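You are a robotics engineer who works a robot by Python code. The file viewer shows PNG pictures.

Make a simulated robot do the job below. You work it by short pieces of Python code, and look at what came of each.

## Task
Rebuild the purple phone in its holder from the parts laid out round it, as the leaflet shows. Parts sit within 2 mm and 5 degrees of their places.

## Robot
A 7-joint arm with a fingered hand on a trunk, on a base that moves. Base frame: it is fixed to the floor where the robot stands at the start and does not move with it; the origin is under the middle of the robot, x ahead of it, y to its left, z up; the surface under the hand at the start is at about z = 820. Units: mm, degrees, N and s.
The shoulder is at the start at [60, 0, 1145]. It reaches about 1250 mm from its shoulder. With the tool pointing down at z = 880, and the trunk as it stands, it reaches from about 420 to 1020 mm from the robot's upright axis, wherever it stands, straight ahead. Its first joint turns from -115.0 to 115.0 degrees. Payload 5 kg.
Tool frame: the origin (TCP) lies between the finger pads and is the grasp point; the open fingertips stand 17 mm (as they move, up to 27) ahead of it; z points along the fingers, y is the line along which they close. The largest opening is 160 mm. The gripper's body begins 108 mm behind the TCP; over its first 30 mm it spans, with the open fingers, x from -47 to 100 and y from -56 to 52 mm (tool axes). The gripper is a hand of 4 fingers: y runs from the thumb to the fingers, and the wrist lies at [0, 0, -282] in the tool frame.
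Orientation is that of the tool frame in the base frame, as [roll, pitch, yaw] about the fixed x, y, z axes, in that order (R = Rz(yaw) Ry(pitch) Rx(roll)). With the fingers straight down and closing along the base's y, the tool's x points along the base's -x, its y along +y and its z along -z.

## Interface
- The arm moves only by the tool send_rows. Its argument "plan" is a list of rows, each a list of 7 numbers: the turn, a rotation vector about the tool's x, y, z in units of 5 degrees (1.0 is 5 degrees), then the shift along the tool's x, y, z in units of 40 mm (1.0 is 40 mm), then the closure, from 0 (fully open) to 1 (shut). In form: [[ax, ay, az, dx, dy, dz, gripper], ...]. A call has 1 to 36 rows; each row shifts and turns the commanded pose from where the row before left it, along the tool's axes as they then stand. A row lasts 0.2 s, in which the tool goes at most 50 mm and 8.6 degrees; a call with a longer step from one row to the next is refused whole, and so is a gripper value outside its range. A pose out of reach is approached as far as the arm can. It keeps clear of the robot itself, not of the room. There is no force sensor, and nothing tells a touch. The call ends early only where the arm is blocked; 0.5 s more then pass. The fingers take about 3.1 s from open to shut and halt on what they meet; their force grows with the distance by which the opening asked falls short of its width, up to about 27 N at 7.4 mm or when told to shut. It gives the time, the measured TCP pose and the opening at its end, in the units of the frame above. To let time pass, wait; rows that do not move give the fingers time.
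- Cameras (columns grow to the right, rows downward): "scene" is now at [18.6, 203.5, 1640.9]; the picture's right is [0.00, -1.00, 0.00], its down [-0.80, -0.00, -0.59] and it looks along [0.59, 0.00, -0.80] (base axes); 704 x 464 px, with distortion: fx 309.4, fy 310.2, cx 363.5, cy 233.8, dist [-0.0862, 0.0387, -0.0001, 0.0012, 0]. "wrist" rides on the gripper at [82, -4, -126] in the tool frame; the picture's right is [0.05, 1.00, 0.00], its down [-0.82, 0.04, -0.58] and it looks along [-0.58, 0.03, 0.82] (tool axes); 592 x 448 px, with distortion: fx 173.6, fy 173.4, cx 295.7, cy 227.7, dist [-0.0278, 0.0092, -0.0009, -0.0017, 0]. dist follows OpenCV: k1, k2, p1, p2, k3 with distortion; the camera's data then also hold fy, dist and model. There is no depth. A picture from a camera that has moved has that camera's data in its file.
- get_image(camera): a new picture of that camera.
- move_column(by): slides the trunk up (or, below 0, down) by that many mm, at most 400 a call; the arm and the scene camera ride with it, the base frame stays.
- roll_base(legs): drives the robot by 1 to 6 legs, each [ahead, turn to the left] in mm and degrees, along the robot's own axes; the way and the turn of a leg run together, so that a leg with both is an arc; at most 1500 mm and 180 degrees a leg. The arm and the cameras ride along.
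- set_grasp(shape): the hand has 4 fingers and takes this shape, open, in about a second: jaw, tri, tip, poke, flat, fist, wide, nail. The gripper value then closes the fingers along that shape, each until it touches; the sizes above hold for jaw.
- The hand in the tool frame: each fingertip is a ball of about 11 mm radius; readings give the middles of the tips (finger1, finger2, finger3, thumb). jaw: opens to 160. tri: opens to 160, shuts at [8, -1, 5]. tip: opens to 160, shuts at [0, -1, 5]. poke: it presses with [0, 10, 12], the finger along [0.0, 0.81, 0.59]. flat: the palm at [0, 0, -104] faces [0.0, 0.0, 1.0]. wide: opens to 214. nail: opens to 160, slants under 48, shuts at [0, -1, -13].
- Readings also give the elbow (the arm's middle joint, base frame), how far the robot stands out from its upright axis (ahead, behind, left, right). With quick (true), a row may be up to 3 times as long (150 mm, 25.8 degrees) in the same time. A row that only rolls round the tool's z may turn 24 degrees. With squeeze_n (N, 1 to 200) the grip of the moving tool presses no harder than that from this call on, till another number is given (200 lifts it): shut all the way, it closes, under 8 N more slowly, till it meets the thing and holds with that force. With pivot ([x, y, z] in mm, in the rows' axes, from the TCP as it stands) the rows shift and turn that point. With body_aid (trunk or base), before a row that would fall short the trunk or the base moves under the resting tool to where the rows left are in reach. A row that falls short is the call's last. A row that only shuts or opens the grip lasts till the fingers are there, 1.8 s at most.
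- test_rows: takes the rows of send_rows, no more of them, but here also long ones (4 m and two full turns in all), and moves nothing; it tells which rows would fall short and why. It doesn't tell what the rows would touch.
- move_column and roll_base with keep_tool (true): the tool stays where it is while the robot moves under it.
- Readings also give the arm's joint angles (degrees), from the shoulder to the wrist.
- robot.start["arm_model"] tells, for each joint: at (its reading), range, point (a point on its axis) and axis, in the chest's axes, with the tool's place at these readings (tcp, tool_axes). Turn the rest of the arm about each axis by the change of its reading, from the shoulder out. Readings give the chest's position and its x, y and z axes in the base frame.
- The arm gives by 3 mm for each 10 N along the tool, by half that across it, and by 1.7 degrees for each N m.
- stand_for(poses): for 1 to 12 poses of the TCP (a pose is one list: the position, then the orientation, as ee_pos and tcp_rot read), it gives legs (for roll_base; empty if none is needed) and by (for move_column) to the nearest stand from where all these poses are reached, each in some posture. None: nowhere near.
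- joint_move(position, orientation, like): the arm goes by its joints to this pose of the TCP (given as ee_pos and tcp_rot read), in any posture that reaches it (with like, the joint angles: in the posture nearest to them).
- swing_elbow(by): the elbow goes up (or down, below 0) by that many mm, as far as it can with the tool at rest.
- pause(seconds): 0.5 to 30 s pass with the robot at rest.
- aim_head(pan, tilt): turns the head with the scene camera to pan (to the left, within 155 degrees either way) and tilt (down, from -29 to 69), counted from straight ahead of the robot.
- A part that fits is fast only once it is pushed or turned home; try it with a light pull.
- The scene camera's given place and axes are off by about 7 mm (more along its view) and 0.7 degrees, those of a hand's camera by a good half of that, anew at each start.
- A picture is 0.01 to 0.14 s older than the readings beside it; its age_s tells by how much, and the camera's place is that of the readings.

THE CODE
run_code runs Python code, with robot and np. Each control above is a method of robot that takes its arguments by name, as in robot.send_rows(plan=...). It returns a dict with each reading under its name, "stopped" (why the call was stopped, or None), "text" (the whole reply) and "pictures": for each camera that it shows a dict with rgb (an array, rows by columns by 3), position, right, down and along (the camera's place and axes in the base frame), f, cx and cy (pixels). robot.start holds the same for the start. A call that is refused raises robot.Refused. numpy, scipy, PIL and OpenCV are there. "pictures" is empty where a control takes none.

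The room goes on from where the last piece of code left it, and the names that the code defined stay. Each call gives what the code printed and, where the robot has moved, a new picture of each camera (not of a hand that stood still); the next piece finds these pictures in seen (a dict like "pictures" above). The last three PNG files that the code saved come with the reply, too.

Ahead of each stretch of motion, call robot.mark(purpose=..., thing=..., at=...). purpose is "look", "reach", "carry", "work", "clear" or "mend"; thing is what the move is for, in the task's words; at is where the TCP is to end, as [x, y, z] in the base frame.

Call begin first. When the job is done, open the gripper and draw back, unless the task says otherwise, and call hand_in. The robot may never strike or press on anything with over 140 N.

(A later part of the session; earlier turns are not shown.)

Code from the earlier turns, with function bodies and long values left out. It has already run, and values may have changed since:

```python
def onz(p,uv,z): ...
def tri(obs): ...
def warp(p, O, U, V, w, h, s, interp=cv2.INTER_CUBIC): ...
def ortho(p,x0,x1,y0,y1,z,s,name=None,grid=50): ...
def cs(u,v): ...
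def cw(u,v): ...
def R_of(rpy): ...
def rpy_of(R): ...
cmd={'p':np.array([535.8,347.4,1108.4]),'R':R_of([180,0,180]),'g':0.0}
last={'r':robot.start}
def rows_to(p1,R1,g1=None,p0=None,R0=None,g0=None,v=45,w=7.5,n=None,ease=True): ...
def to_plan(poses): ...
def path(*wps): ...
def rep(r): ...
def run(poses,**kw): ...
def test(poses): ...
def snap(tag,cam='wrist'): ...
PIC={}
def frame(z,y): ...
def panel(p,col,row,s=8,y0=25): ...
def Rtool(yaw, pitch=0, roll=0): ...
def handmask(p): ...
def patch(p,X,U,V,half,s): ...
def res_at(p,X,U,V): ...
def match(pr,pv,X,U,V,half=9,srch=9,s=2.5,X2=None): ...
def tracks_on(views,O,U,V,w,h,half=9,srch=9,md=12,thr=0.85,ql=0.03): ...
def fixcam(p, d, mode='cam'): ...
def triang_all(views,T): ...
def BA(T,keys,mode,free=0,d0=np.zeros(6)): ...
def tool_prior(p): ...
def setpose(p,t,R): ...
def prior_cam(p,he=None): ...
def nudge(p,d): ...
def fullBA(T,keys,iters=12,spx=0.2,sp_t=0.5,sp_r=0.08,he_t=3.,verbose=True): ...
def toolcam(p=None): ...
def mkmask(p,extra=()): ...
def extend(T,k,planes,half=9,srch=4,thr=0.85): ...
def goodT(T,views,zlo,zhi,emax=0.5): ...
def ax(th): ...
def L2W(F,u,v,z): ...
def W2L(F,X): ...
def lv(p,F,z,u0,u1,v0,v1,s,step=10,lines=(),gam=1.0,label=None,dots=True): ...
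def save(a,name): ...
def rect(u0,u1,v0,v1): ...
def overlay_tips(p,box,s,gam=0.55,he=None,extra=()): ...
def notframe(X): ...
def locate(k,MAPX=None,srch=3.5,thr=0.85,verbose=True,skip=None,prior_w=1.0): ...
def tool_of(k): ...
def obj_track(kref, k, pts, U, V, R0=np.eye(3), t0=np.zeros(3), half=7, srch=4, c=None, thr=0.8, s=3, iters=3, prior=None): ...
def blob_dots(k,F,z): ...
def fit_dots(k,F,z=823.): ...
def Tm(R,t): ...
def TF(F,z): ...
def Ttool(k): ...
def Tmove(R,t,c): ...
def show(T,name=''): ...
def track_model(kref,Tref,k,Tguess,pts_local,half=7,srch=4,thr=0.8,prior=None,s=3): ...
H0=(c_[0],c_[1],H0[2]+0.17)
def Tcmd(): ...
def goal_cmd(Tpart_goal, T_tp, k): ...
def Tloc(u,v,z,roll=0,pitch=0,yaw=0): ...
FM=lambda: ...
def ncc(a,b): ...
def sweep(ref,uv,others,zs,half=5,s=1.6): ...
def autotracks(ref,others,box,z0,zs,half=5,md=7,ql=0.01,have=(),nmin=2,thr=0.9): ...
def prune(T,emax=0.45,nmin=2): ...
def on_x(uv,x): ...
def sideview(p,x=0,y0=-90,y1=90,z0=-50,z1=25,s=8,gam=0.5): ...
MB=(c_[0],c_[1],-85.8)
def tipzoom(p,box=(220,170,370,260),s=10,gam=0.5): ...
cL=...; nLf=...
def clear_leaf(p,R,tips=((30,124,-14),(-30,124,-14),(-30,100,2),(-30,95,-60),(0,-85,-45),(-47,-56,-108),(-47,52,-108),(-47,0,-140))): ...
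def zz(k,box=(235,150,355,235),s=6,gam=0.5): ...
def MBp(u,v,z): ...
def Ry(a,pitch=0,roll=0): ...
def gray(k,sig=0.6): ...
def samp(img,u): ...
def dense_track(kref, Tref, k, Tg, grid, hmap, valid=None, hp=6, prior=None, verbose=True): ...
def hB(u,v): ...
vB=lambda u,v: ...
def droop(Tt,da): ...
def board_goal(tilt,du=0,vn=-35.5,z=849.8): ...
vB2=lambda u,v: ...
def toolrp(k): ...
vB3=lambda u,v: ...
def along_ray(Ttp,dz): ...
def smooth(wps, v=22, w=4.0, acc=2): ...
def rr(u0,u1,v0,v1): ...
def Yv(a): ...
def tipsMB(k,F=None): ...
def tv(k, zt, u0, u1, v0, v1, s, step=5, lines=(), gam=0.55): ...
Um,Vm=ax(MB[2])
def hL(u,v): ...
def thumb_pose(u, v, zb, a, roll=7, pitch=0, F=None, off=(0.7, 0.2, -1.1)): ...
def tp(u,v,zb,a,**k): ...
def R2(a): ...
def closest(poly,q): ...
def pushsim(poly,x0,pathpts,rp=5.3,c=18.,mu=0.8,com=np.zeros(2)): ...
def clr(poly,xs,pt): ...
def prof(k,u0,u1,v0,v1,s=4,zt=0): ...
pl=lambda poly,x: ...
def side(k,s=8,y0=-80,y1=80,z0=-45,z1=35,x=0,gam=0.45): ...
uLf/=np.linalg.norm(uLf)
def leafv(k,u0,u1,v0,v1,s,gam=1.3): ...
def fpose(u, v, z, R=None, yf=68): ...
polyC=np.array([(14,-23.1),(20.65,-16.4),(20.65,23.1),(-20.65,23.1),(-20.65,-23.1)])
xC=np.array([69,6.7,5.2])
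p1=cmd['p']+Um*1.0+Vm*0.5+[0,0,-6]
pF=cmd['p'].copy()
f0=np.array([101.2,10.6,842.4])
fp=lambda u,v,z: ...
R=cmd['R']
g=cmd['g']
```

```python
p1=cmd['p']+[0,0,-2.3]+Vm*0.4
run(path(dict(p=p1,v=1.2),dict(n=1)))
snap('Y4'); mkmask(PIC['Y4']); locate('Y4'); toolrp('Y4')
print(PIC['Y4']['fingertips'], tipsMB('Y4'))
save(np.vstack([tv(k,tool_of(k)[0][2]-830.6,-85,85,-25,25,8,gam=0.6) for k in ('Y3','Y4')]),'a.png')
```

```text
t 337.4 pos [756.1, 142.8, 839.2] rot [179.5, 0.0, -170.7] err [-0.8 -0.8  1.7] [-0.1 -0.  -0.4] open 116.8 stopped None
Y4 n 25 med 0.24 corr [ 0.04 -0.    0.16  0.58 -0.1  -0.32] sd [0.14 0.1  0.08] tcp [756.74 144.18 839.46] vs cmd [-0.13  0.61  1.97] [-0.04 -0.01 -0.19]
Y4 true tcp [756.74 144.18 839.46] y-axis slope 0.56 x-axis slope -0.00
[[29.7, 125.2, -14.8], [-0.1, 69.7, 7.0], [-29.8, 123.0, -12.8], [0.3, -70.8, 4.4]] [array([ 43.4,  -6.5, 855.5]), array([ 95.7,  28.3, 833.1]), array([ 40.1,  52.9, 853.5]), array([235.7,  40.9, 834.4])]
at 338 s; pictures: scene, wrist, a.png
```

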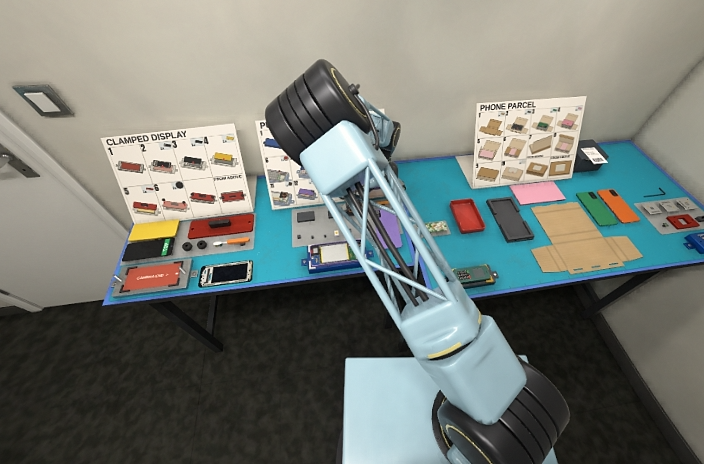

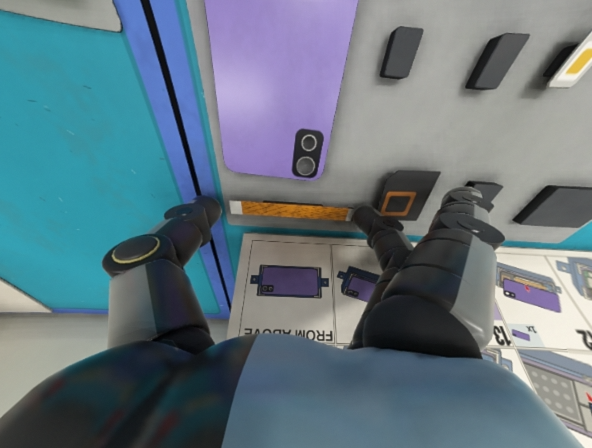

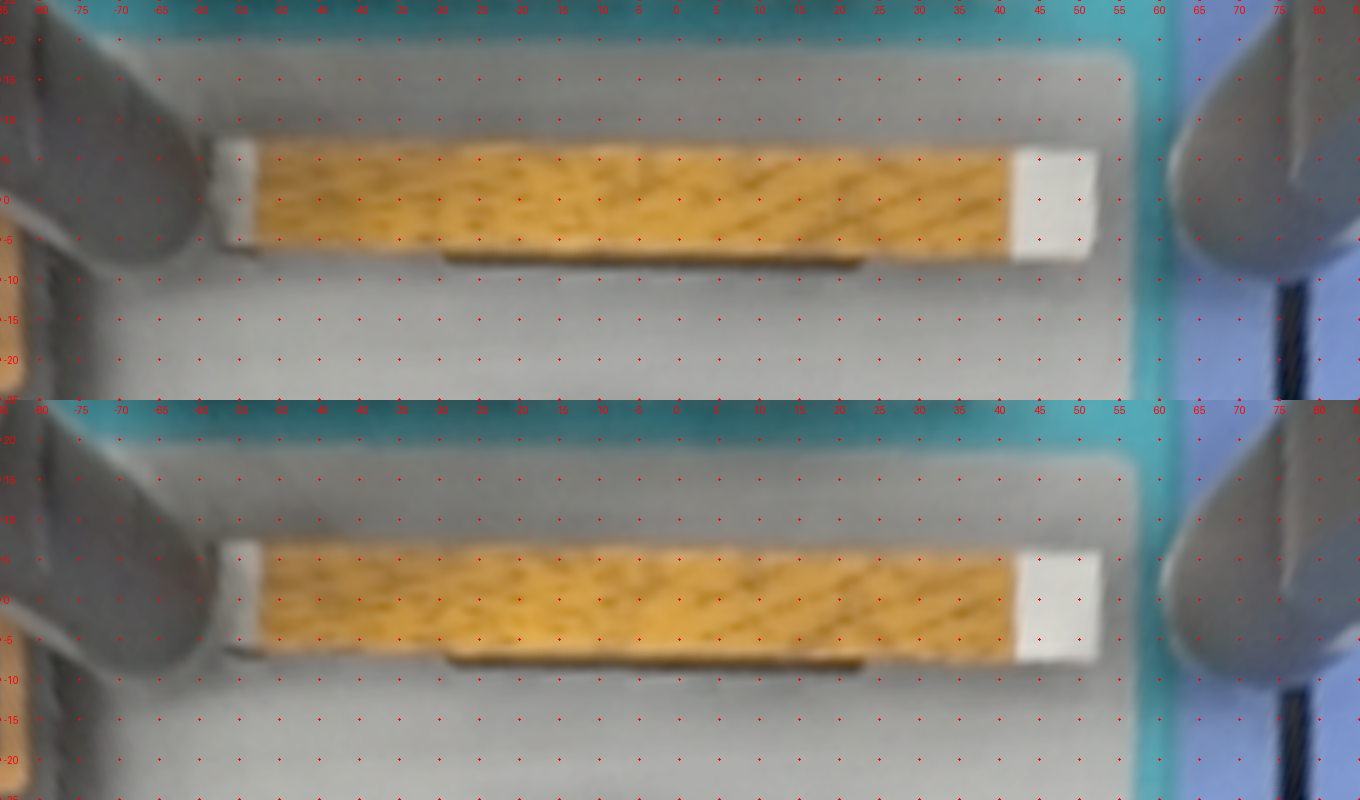

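```python
r=run([(cmd['p'],cmd['R'],1.0)],squeeze_n=2)
snap('Y5'); mkmask(PIC['Y5']); locate('Y5'); toolrp('Y5')
print(PIC['Y5']['fingertips'], tipsMB('Y5'))
save(np.vstack([tv(k,tool_of(k)[0][2]-830.6,-85,85,-25,25,8,gam=0.6) for k in ('Y4','Y5')]),'a.png')
```

```text
t 338.6 pos [756.1, 142.9, 839.5] rot [179.5, 0.0, -170.7] err [-0.8 -0.7  2. ] [-0.1 -0.  -0.4] open 105.8 stopped None
Y5 n 26 med 0.23 corr [ 0.08 -0.07  0.21  0.69 -0.28 -0.64] sd [0.18 0.08 0.12] tcp [756.98 144.23 839.54] vs cmd [0.12 0.65 2.05] [-0.02 -0.07 -0.14]
Y5 true tcp [756.98 144.23 839.54] y-axis slope 0.57 x-axis slope -0.07
[[30.6, 121.3, -12.2], [0.0, 63.3, 6.0], [-30.0, 119.5, -11.5], [0.2, -66.2, 4.2]] [array([ 47.4,  -6.9, 852.9]), array([102.1,  29. , 834.2]), array([ 43.5,  53.6, 852.3]), array([231. ,  40.9, 834.7])]
at 339 s; pictures: scene, wrist, a.png
```

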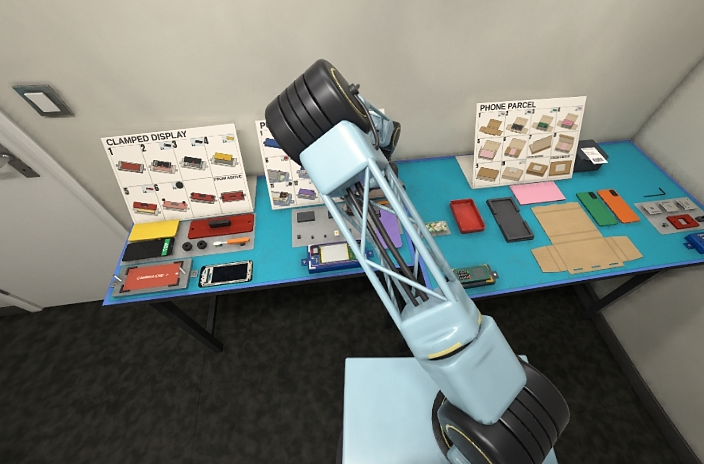

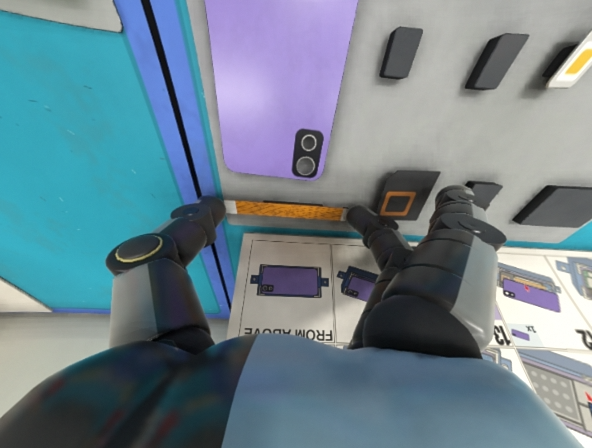

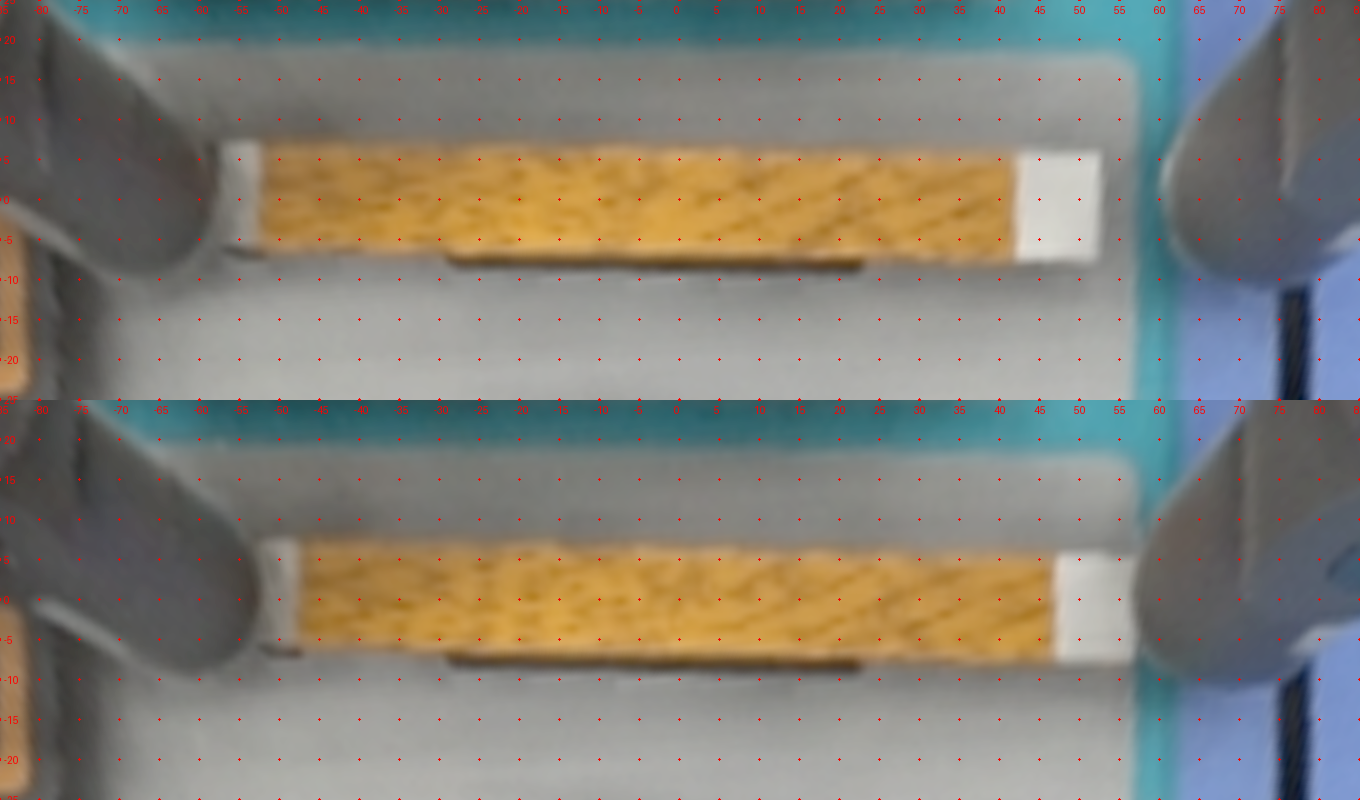

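```python
robot.mark(purpose='carry',thing='flex cable',at=[float(x) for x in L2W(H0,-14.3,-15.3,872)])
p0=cmd['p'].copy()
r=run(path(dict(p=p0+[0,0,3],v=1.5),dict(p=p0+[0,0,8],v=2.5)),squeeze_n=2)
exf=[[(-10,-60,9),(10,-60,9),(10,55,9),(-10,55,9)]]
snap('Y6'); mkmask(PIC['Y6'],extra=exf); locate('Y6'); toolrp('Y6')
print(PIC['Y6']['fingertips'])
save(np.vstack([tv(k,9,-85,85,-25,25,8,gam=0.6) for k in ('Y5','Y6')]),'a.png')
```

```text
t 339.9 pos [756.5, 143.8, 846.3] rot [179.5, 0.0, -170.7] err [-0.4  0.2  0.8] [-0.1 -0.  -0.4] open 95.2 stopped None
Y6 n 34 med 0.22 corr [ 0.12  0.03  0.16  1.26 -0.39  0.03] sd [0.16 0.09 0.1 ] tcp [757.09 144.31 847.38] vs cmd [0.22 0.74 1.89] [-0.   -0.02 -0.17]
Y6 true tcp [757.09 144.31 847.38] y-axis slope 0.59 x-axis slope -0.02
[[30.4, 118.4, -9.3], [-0.3, 55.9, 5.5], [-29.5, 117.8, -8.8], [-0.5, -62.9, 3.7]]
at 340 s; pictures: scene, wrist, a.png
```

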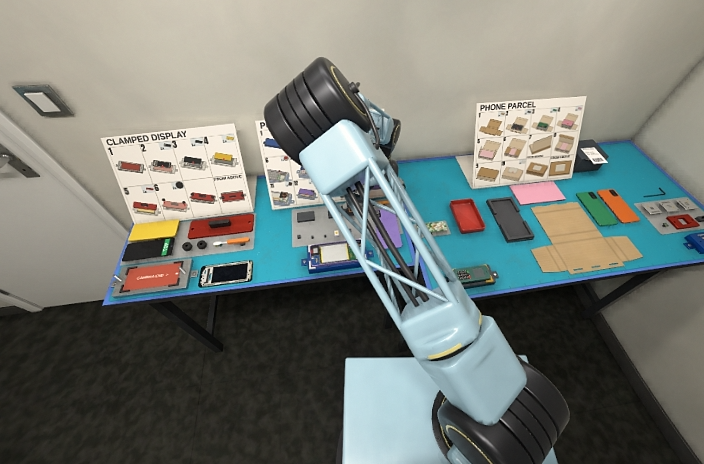

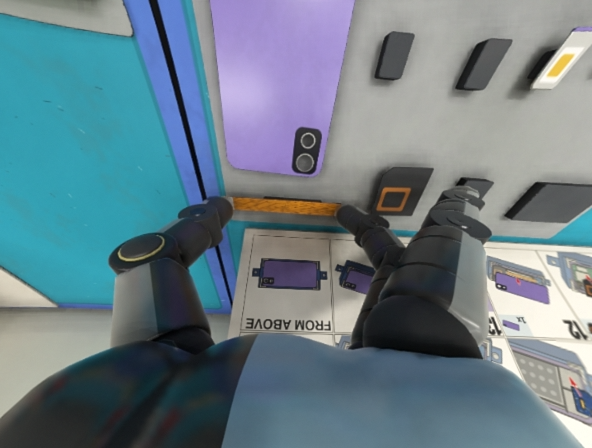

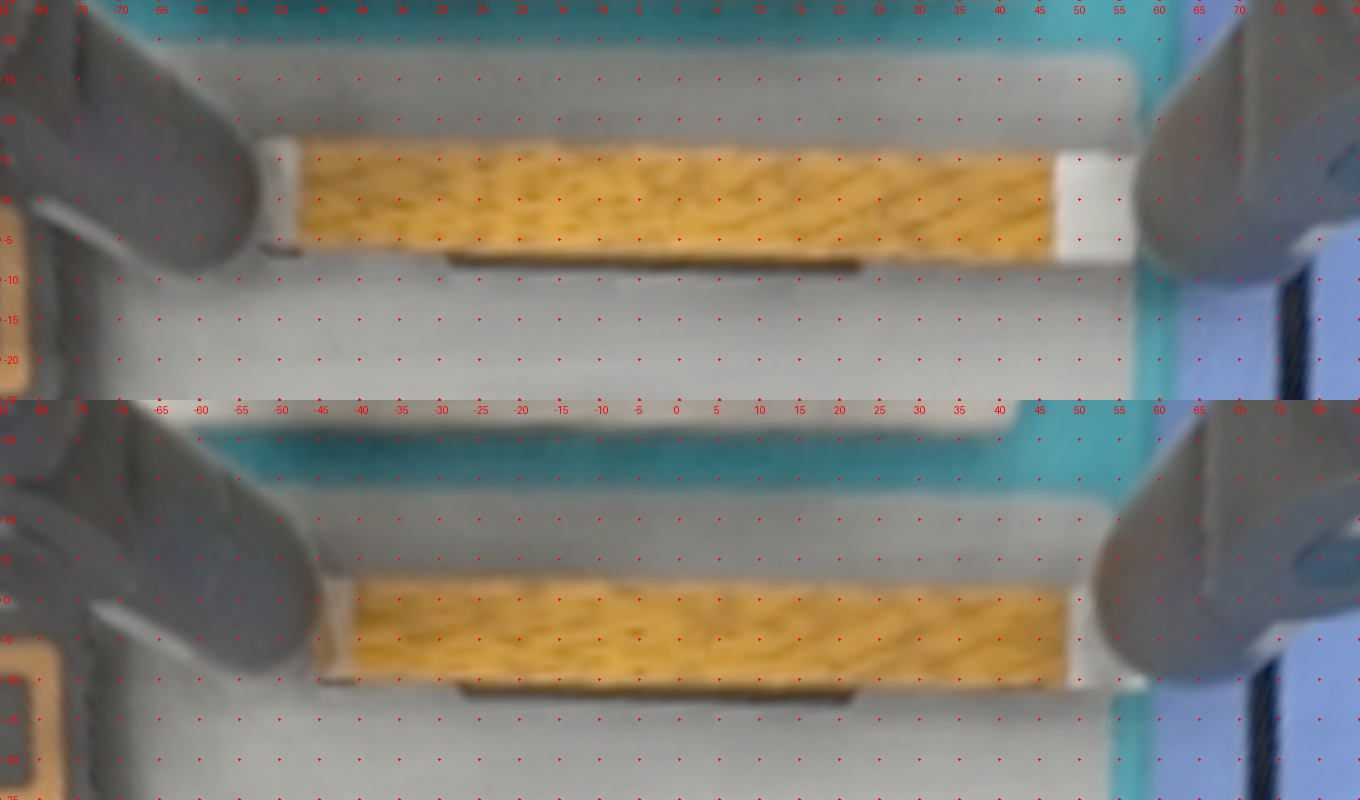

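```python
save(lv('Y6',MB,830.6,90,300,-30,110,6,10,gam=0.7),'a.png')
save(lv('Y1',MB,821,150,400,-120,160,4,20,gam=0.8),'b.png')
Rn=Ry(72,0,3); pn=MBp(208,37.5,828.3)
t=robot.test_rows(plan=to_plan([(cmd['p']+[0,0,30],cmd['R'],0.4),(pn+[0,0,50],Rn,0.9),(pn,Rn,0.9)])); print(t['text'])
# leaflet's right edge
def leaf_edge_dist(X):
    d=X-cL; u=d@uLf; n=d@nLf
    return n,u
for tq in [(0,-20,-14),(0,-47,-18),(0,-70,-45),(0,-60,-80),(-47,-56,-108),(30,123,-15),(-30,123,-15)]:
    X=pn+Rn@np.array(tq,float); print(tq,W2L(MB,X).round(1),np.round(leaf_edge_dist(X),1))
save(leafv('Y1',100,260,-130,-40,6,gam=1),'c.png')
```

```text
every row is in reach
fingertips at the last pose, as now bent (base frame): [[637.0, 102.0, 849.0], [711.0, 115.0, 827.0], [650.0, 160.0, 850.0], [820.0, 87.0, 823.0]]
(0, -20, -14) [214.4  57.2 841.2] [ 19.5 213.1]
(0, -47, -18) [222.8  83.  843.8] [ -0.9 223.4]
(0, -70, -45) [230.3 106.2 869.6] [ -7.6 232.7]
(0, -60, -80) [227.8  98.5 905.1] [ 16.7 229.6]
(-47, -56, -108) [182.3 110.6 933.2] [ 17.3 185.2]
(30, 123, -15) [198.8 -87.8 849.7] [148.  186.6]
(-30, 123, -15) [141.8 -69.3 849.7] [128.2 131.1]
at 340 s; pictures: scene, wrist, a.png, b.png, c.png
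```

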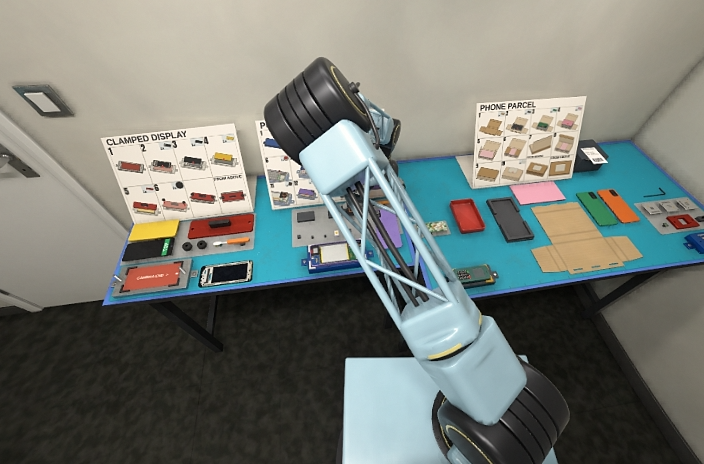

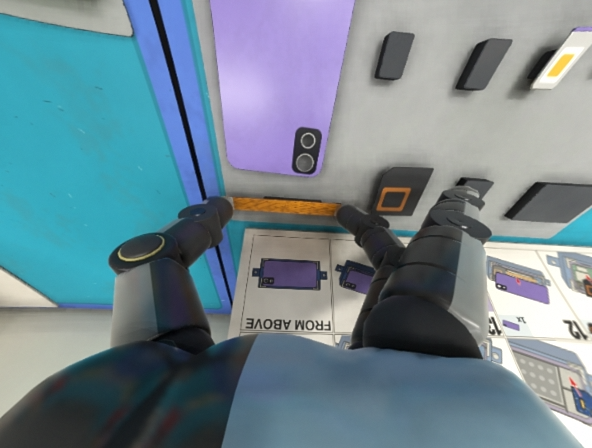

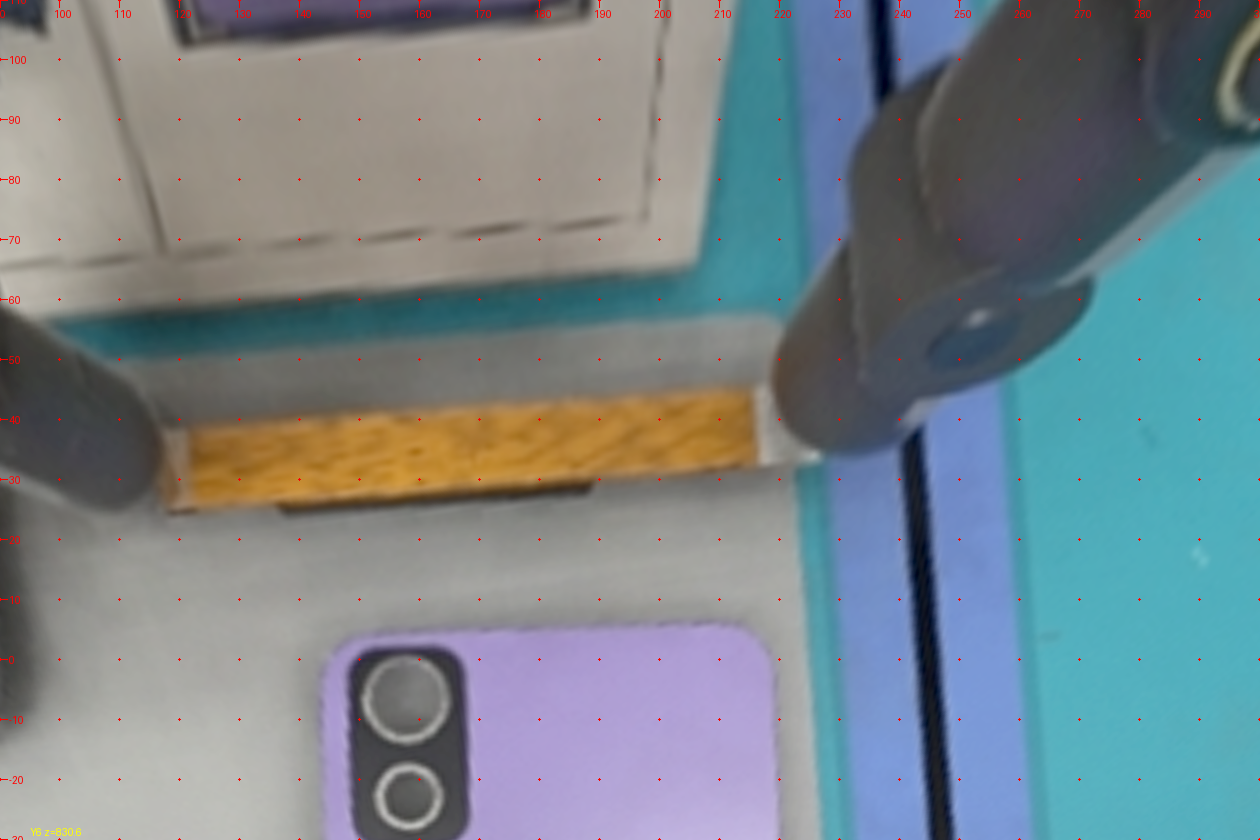

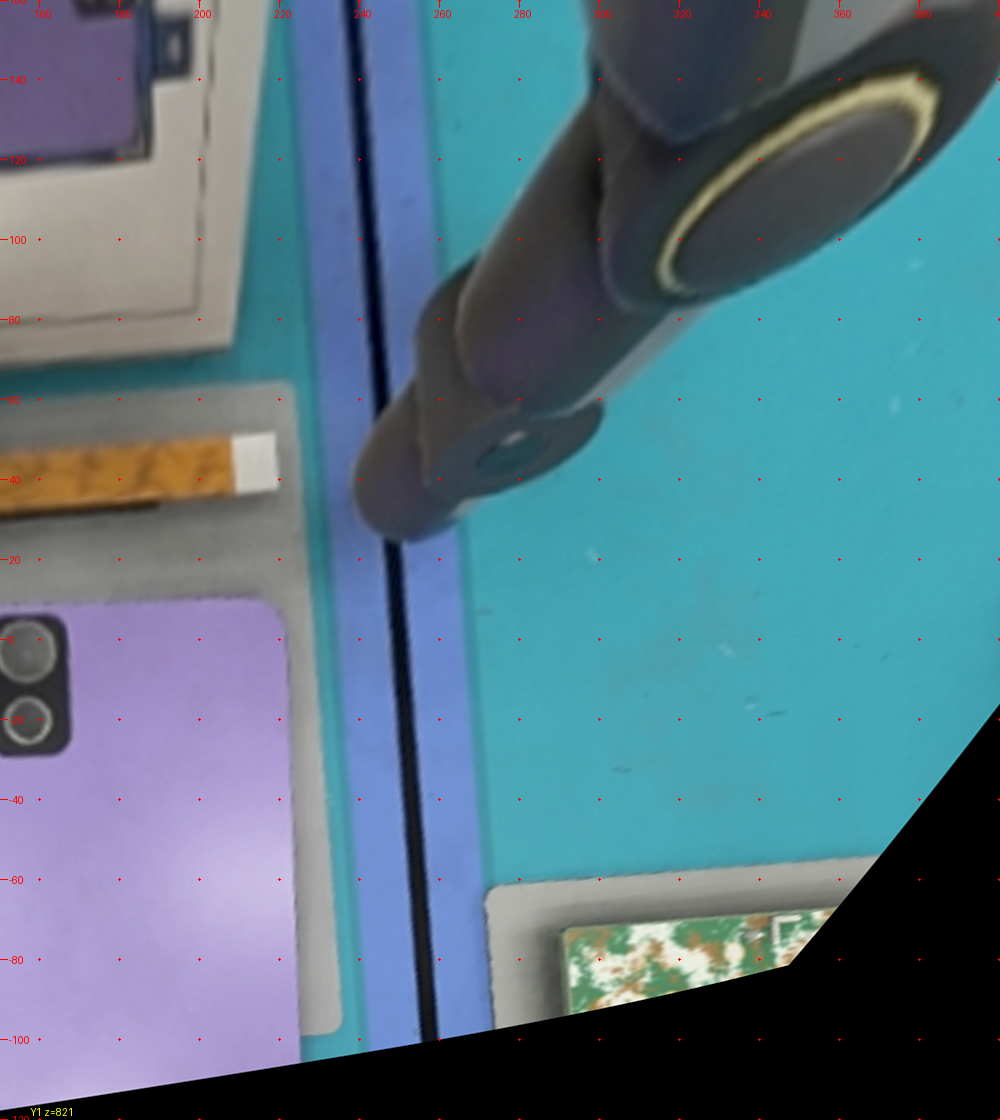

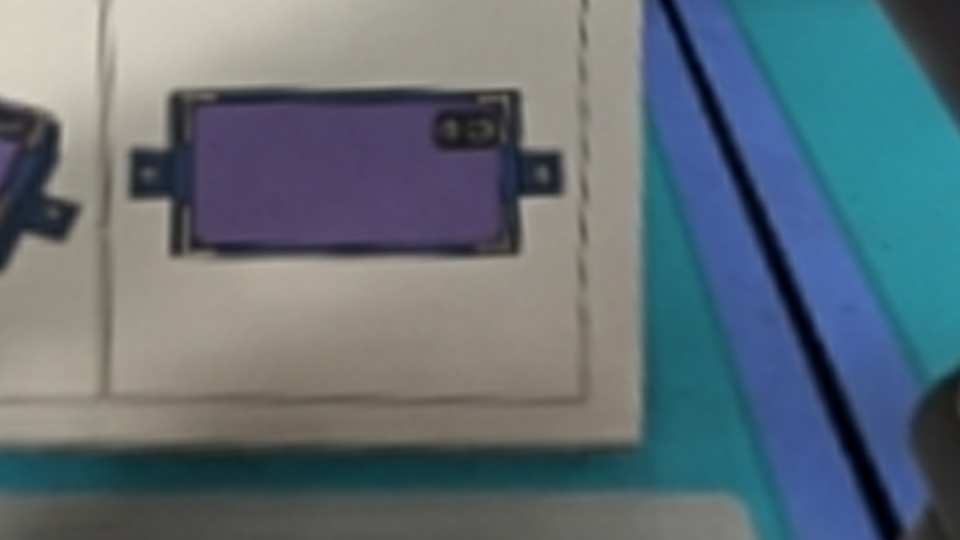

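```python
Rn=Ry(70,0,3); offn=np.array([0.0,-0.6,-1.7])
pn=MBp(208,37.9,828.3)+Rn[:,1]*2.0+offn
robot.mark(purpose='mend',thing='flex cable (grip anew with the nails)',at=[float(x) for x in pn])
p0=cmd['p'].copy(); R=cmd['R']
run(smooth([(p0+[0,0,8],R,0.34),(p0-Vm*10+Um*8+[0,0,32],Ry(12,0,1),0.34)],v=12),squeeze_n=30)
r=robot.set_grasp(shape='nail'); last['r']=r; cmd['g']=0
wps=[(MBp(200,22,880),Ry(35,0,2),0.4),(pn+Um*4-Vm*4+[0,0,42],Ry(66,0,3),0.87),(pn+[0,0,30],Rn,0.87),(pn+[0,0,13],Rn,0.87)]
ps=smooth(wps,v=8,w=5); print(len(ps))
print(min(leaf_edge_dist(p+R@np.array([0,-60.,-20]))[1] for p,R,g in ps))
run(ps)
snap('Y7'); mkmask(PIC['Y7']); locate('Y7'); toolrp('Y7')
print(PIC['Y7']['fingertips'], tipsMB('Y7'))
save(lv('Y7',MB,830.6,100,260,-10,100,7,10,gam=0.7),'a.png')
save(tv('Y7',tool_of('Y7')[0][2]-830.6,-50,50,-35,65,9),'b.png')
```

```text
t 345.0 pos [746.9, 136.1, 878.1] rot [179.2, 0.3, -163.8] err [-0.6  1.2  0.6] [-0.1 -0.3 -0. ] open 104.4 stopped None
21
230.17059111192316
t 350.5 pos [761.0, 102.1, 841.4] rot [177.1, -0.1, -105.8] err [-0.2  0.4  1.7] [-0.1 -0.1  0. ] open 19.7 stopped None
Y7 n 11 med 0.1 corr [ 0.01  0.08 -0.23 -0.4   0.08 -0.18] sd [0.41 0.21 0.2 ] tcp [760.65 100.6  841.51] vs cmd [-0.58 -1.06  1.8 ] [-0.11  0.02 -0.22]
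Y7 true tcp [760.65 100.6  841.51] y-axis slope 2.99 x-axis slope 0.12
[[30.2, 123.7, -14.8], [0.4, 19.8, -10.2], [-29.8, 124.1, -14.7], [0.0, -23.2, -13.8]] [array([194.8, -90.3, 862.8]), array([202.6,  17.1, 852.7]), array([138.4, -69.9, 862.6]), array([217.2,  57.8, 854.1])]
at 351 s; pictures: scene, wrist, a.png, b.png
```

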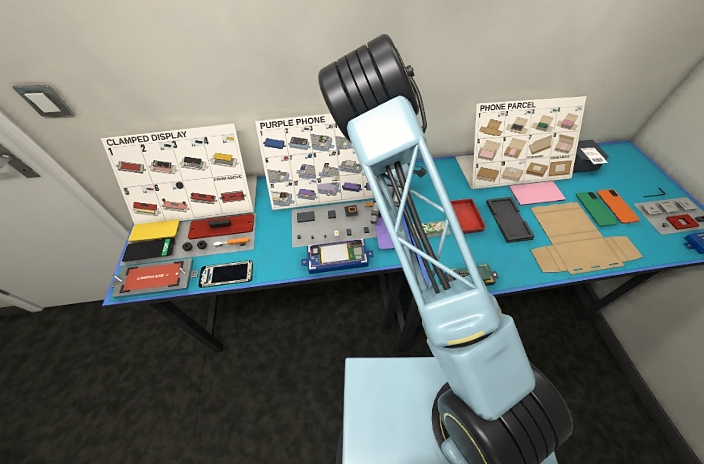

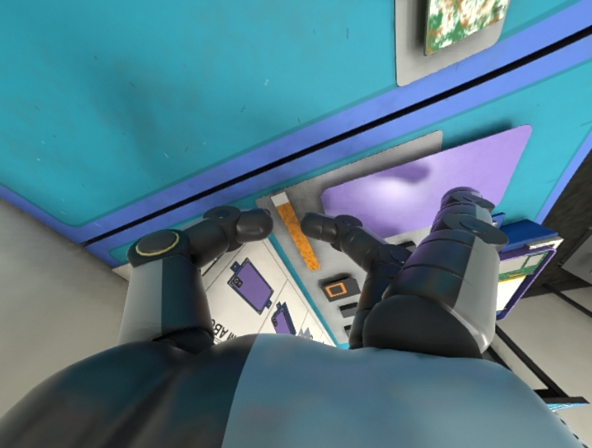

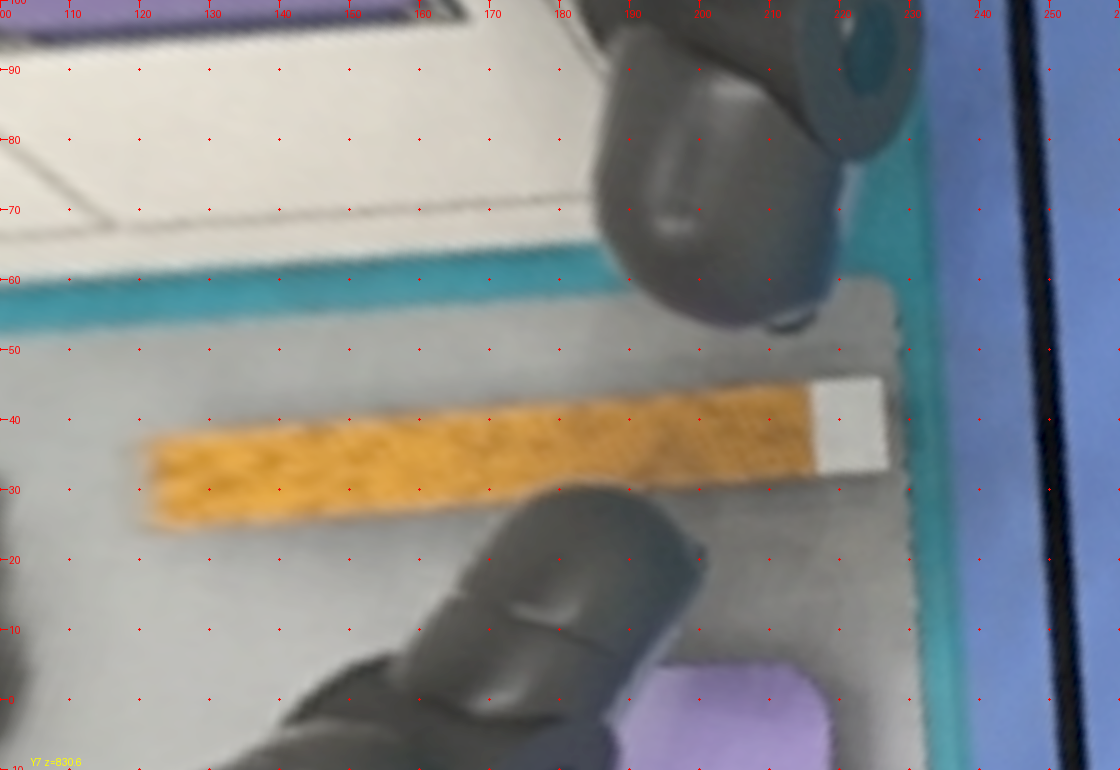

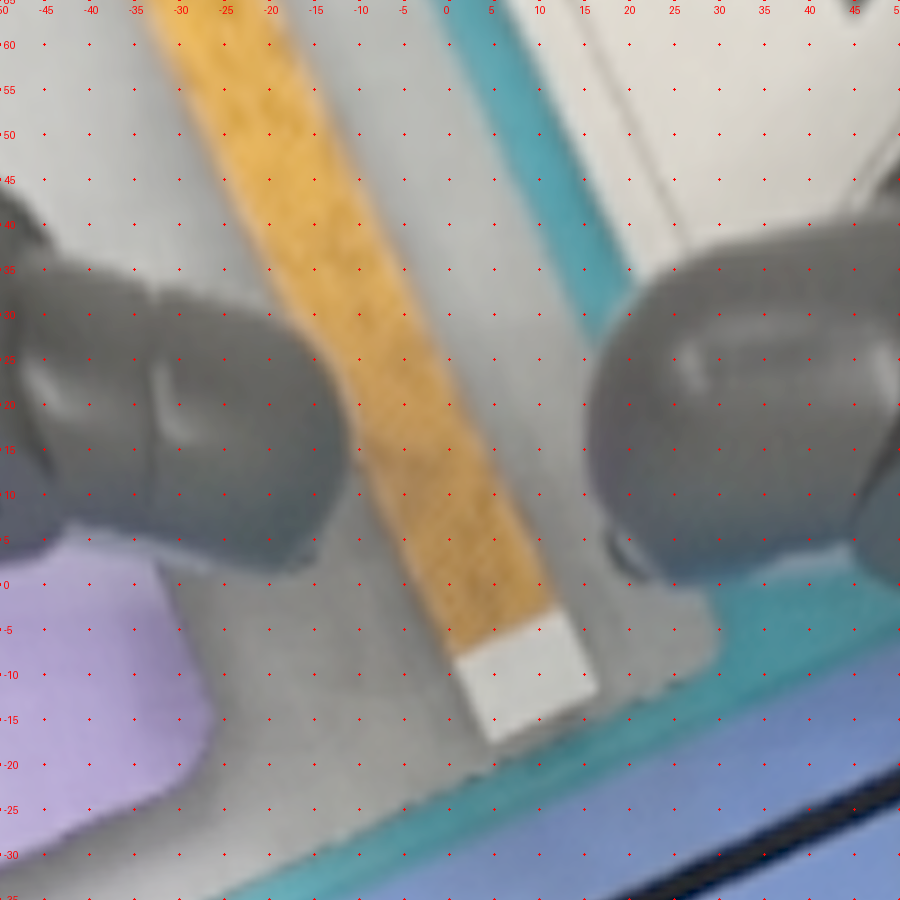

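```python
p1=cmd['p']+Um*(-1.3)+Vm*1.3; p1[2]=826.4
run(path(dict(p=p1+[0,0,4],v=4),dict(p=p1,v=2),dict(n=1)))
snap('Y8'); mkmask(PIC['Y8']); locate('Y8'); toolrp('Y8')
print(PIC['Y8']['fingertips'], tipsMB('Y8'), last['r']['ee_pos'])
save(tv('Y8',-2.4,-40,40,-30,65,10),'b.png')
save(zz('Y8',box=(235,165,345,275),s=8),'a.png')
```

```text
t 352.1 pos [761.0, 102.1, 828.5] rot [177.1, -0.2, -105.8] err [-1.4 -1.   2.1] [-0.2 -0.   0. ] open 20.2 stopped None
Y8 n 7 med 0.25 corr [-0.04  0.1  -0.79 -1.64 -0.75  1.  ] sd [0.61 0.23 0.23] tcp [760.18 100.53 829.69] vs cmd [-2.24 -2.52  3.29] [-0.19  0.08 -0.79]
Y8 true tcp [760.18 100.53 829.69] y-axis slope 3.02 x-axis slope 0.21
[[29.4, 125.2, -14.3], [-0.1, 20.4, -11.1], [-30.3, 124.8, -14.6], [0.0, -23.2, -13.8]] [array([192.3, -91.7, 850.7]), array([201.8,  16.4, 841.8]), array([136.6, -70.2, 850.7]), array([217.4,  57.2, 842.2])] [761.0, 102.1, 828.5]
at 352 s; pictures: scene, wrist, b.png, a.png
```

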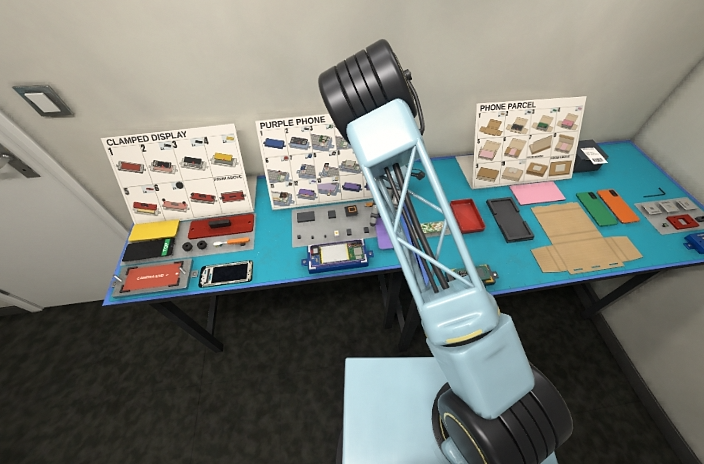

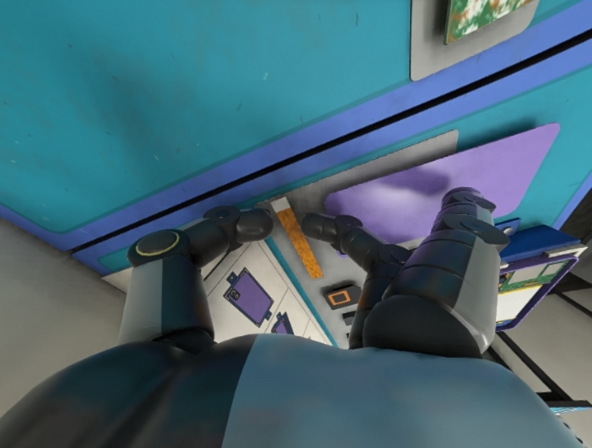

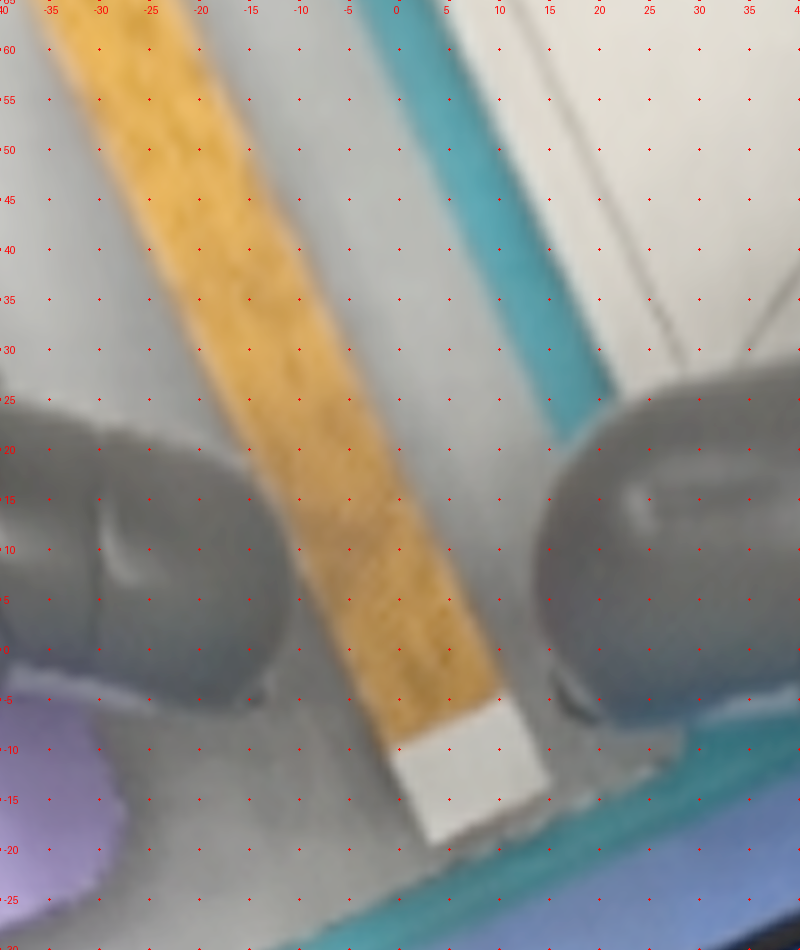

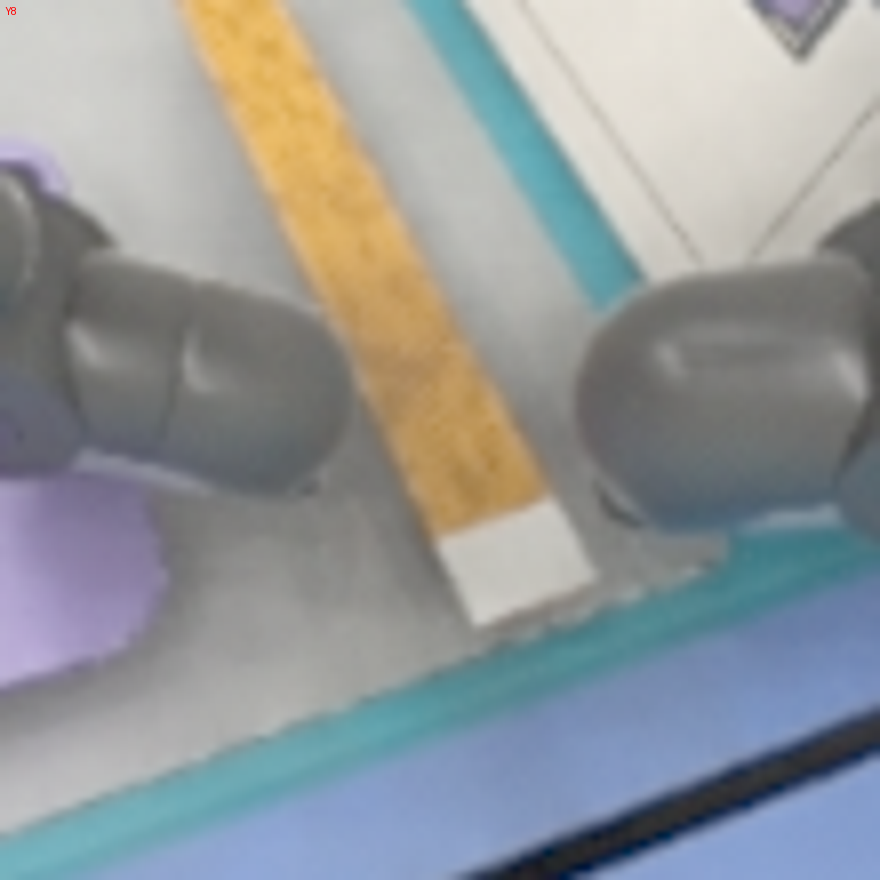

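```python
p1=cmd['p']+Um*(-0.9)+Vm*(-0.2)+[0,0,-0.7]
run([(p1,cmd['R'],0.87),(p1,cmd['R'],0.87),(p1,cmd['R'],1.0)],squeeze_n=1.2)
snap('Y9')
print(PIC['Y9']['fingertips'], last['r']['ee_pos'])
save(np.hstack([tv(k,-2.4,-55,30,-30,100,7) for k in ('Y8','Y9')]),'b.png')
```

```text
t 353.8 pos [761.7, 103.7, 827.9] rot [177.1, -0.1, -105.8] err [-0.5 -0.2  2.2] [-0.1 -0.1  0. ] open 2.5 stopped None
[[29.5, 122.9, -13.1], [0.2, 11.1, -11.3], [-29.5, 123.1, -13.8], [0.3, -16.0, -14.2]] [761.7, 103.7, 827.9]
at 354 s; pictures: scene, wrist, b.png
```

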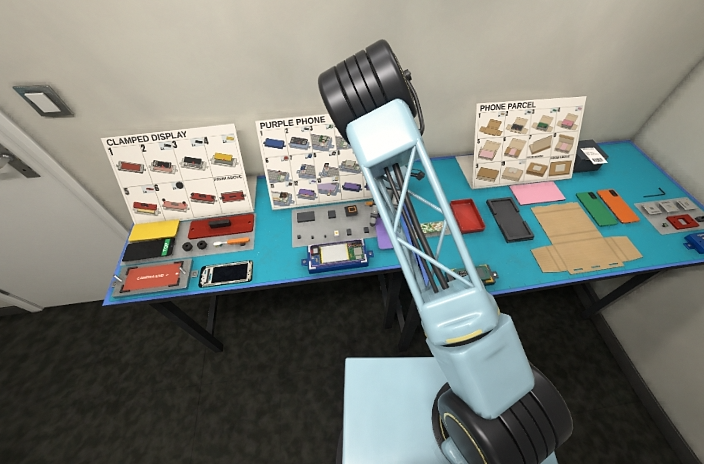

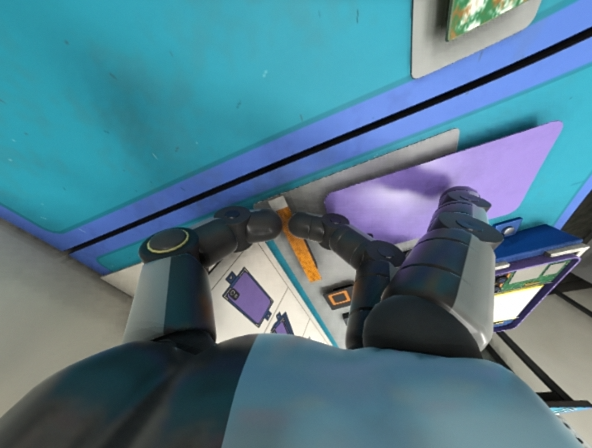

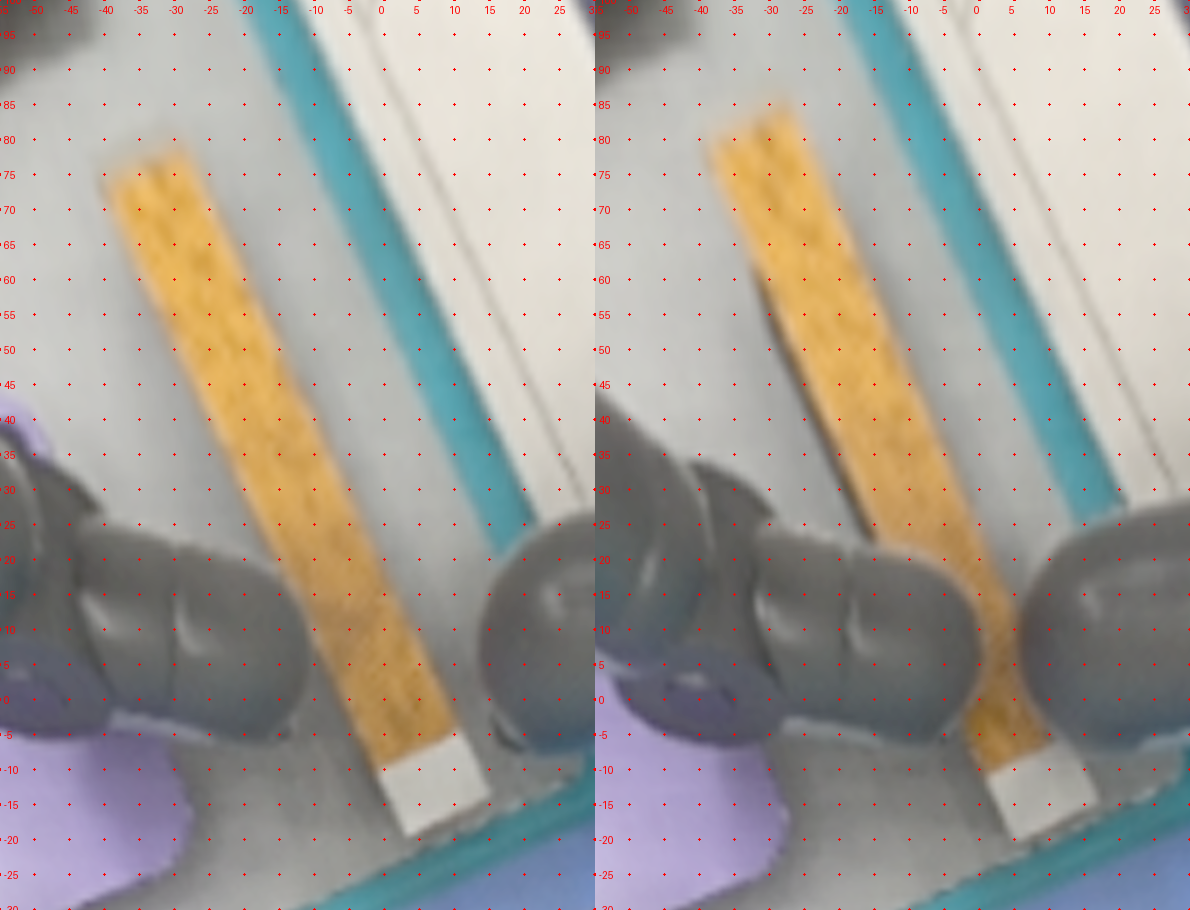

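```python
robot.mark(purpose='carry',thing='flex cable',at=[float(x) for x in L2W(H0,24,-15.5,854)])
p0=cmd['p'].copy()
r=run(path(dict(p=p0+[0,0,3],v=1.5),dict(p=p0+[-2,-0.5,14],v=3)),squeeze_n=1.2)
snap('Y10')
print(PIC['Y10']['fingertips'], last['r']['ee_pos'])
save(np.hstack([tv(k,-2.4,-55,30,-30,100,7) for k in ('Y9','Y10')]),'b.png')
```

```text
t 355.6 pos [760.2, 103.8, 842.1] rot [177.2, 0.0, -105.8] err [0.  0.4 2.4] [-0.1 -0.2  0. ] open 1.8 stopped None
[[30.5, 115.4, -8.3], [0.7, 9.6, -10.3], [-30.3, 116.2, -7.2], [0.3, -16.0, -14.2]] [760.2, 103.8, 842.1]
at 356 s; pictures: scene, wrist, b.png
```

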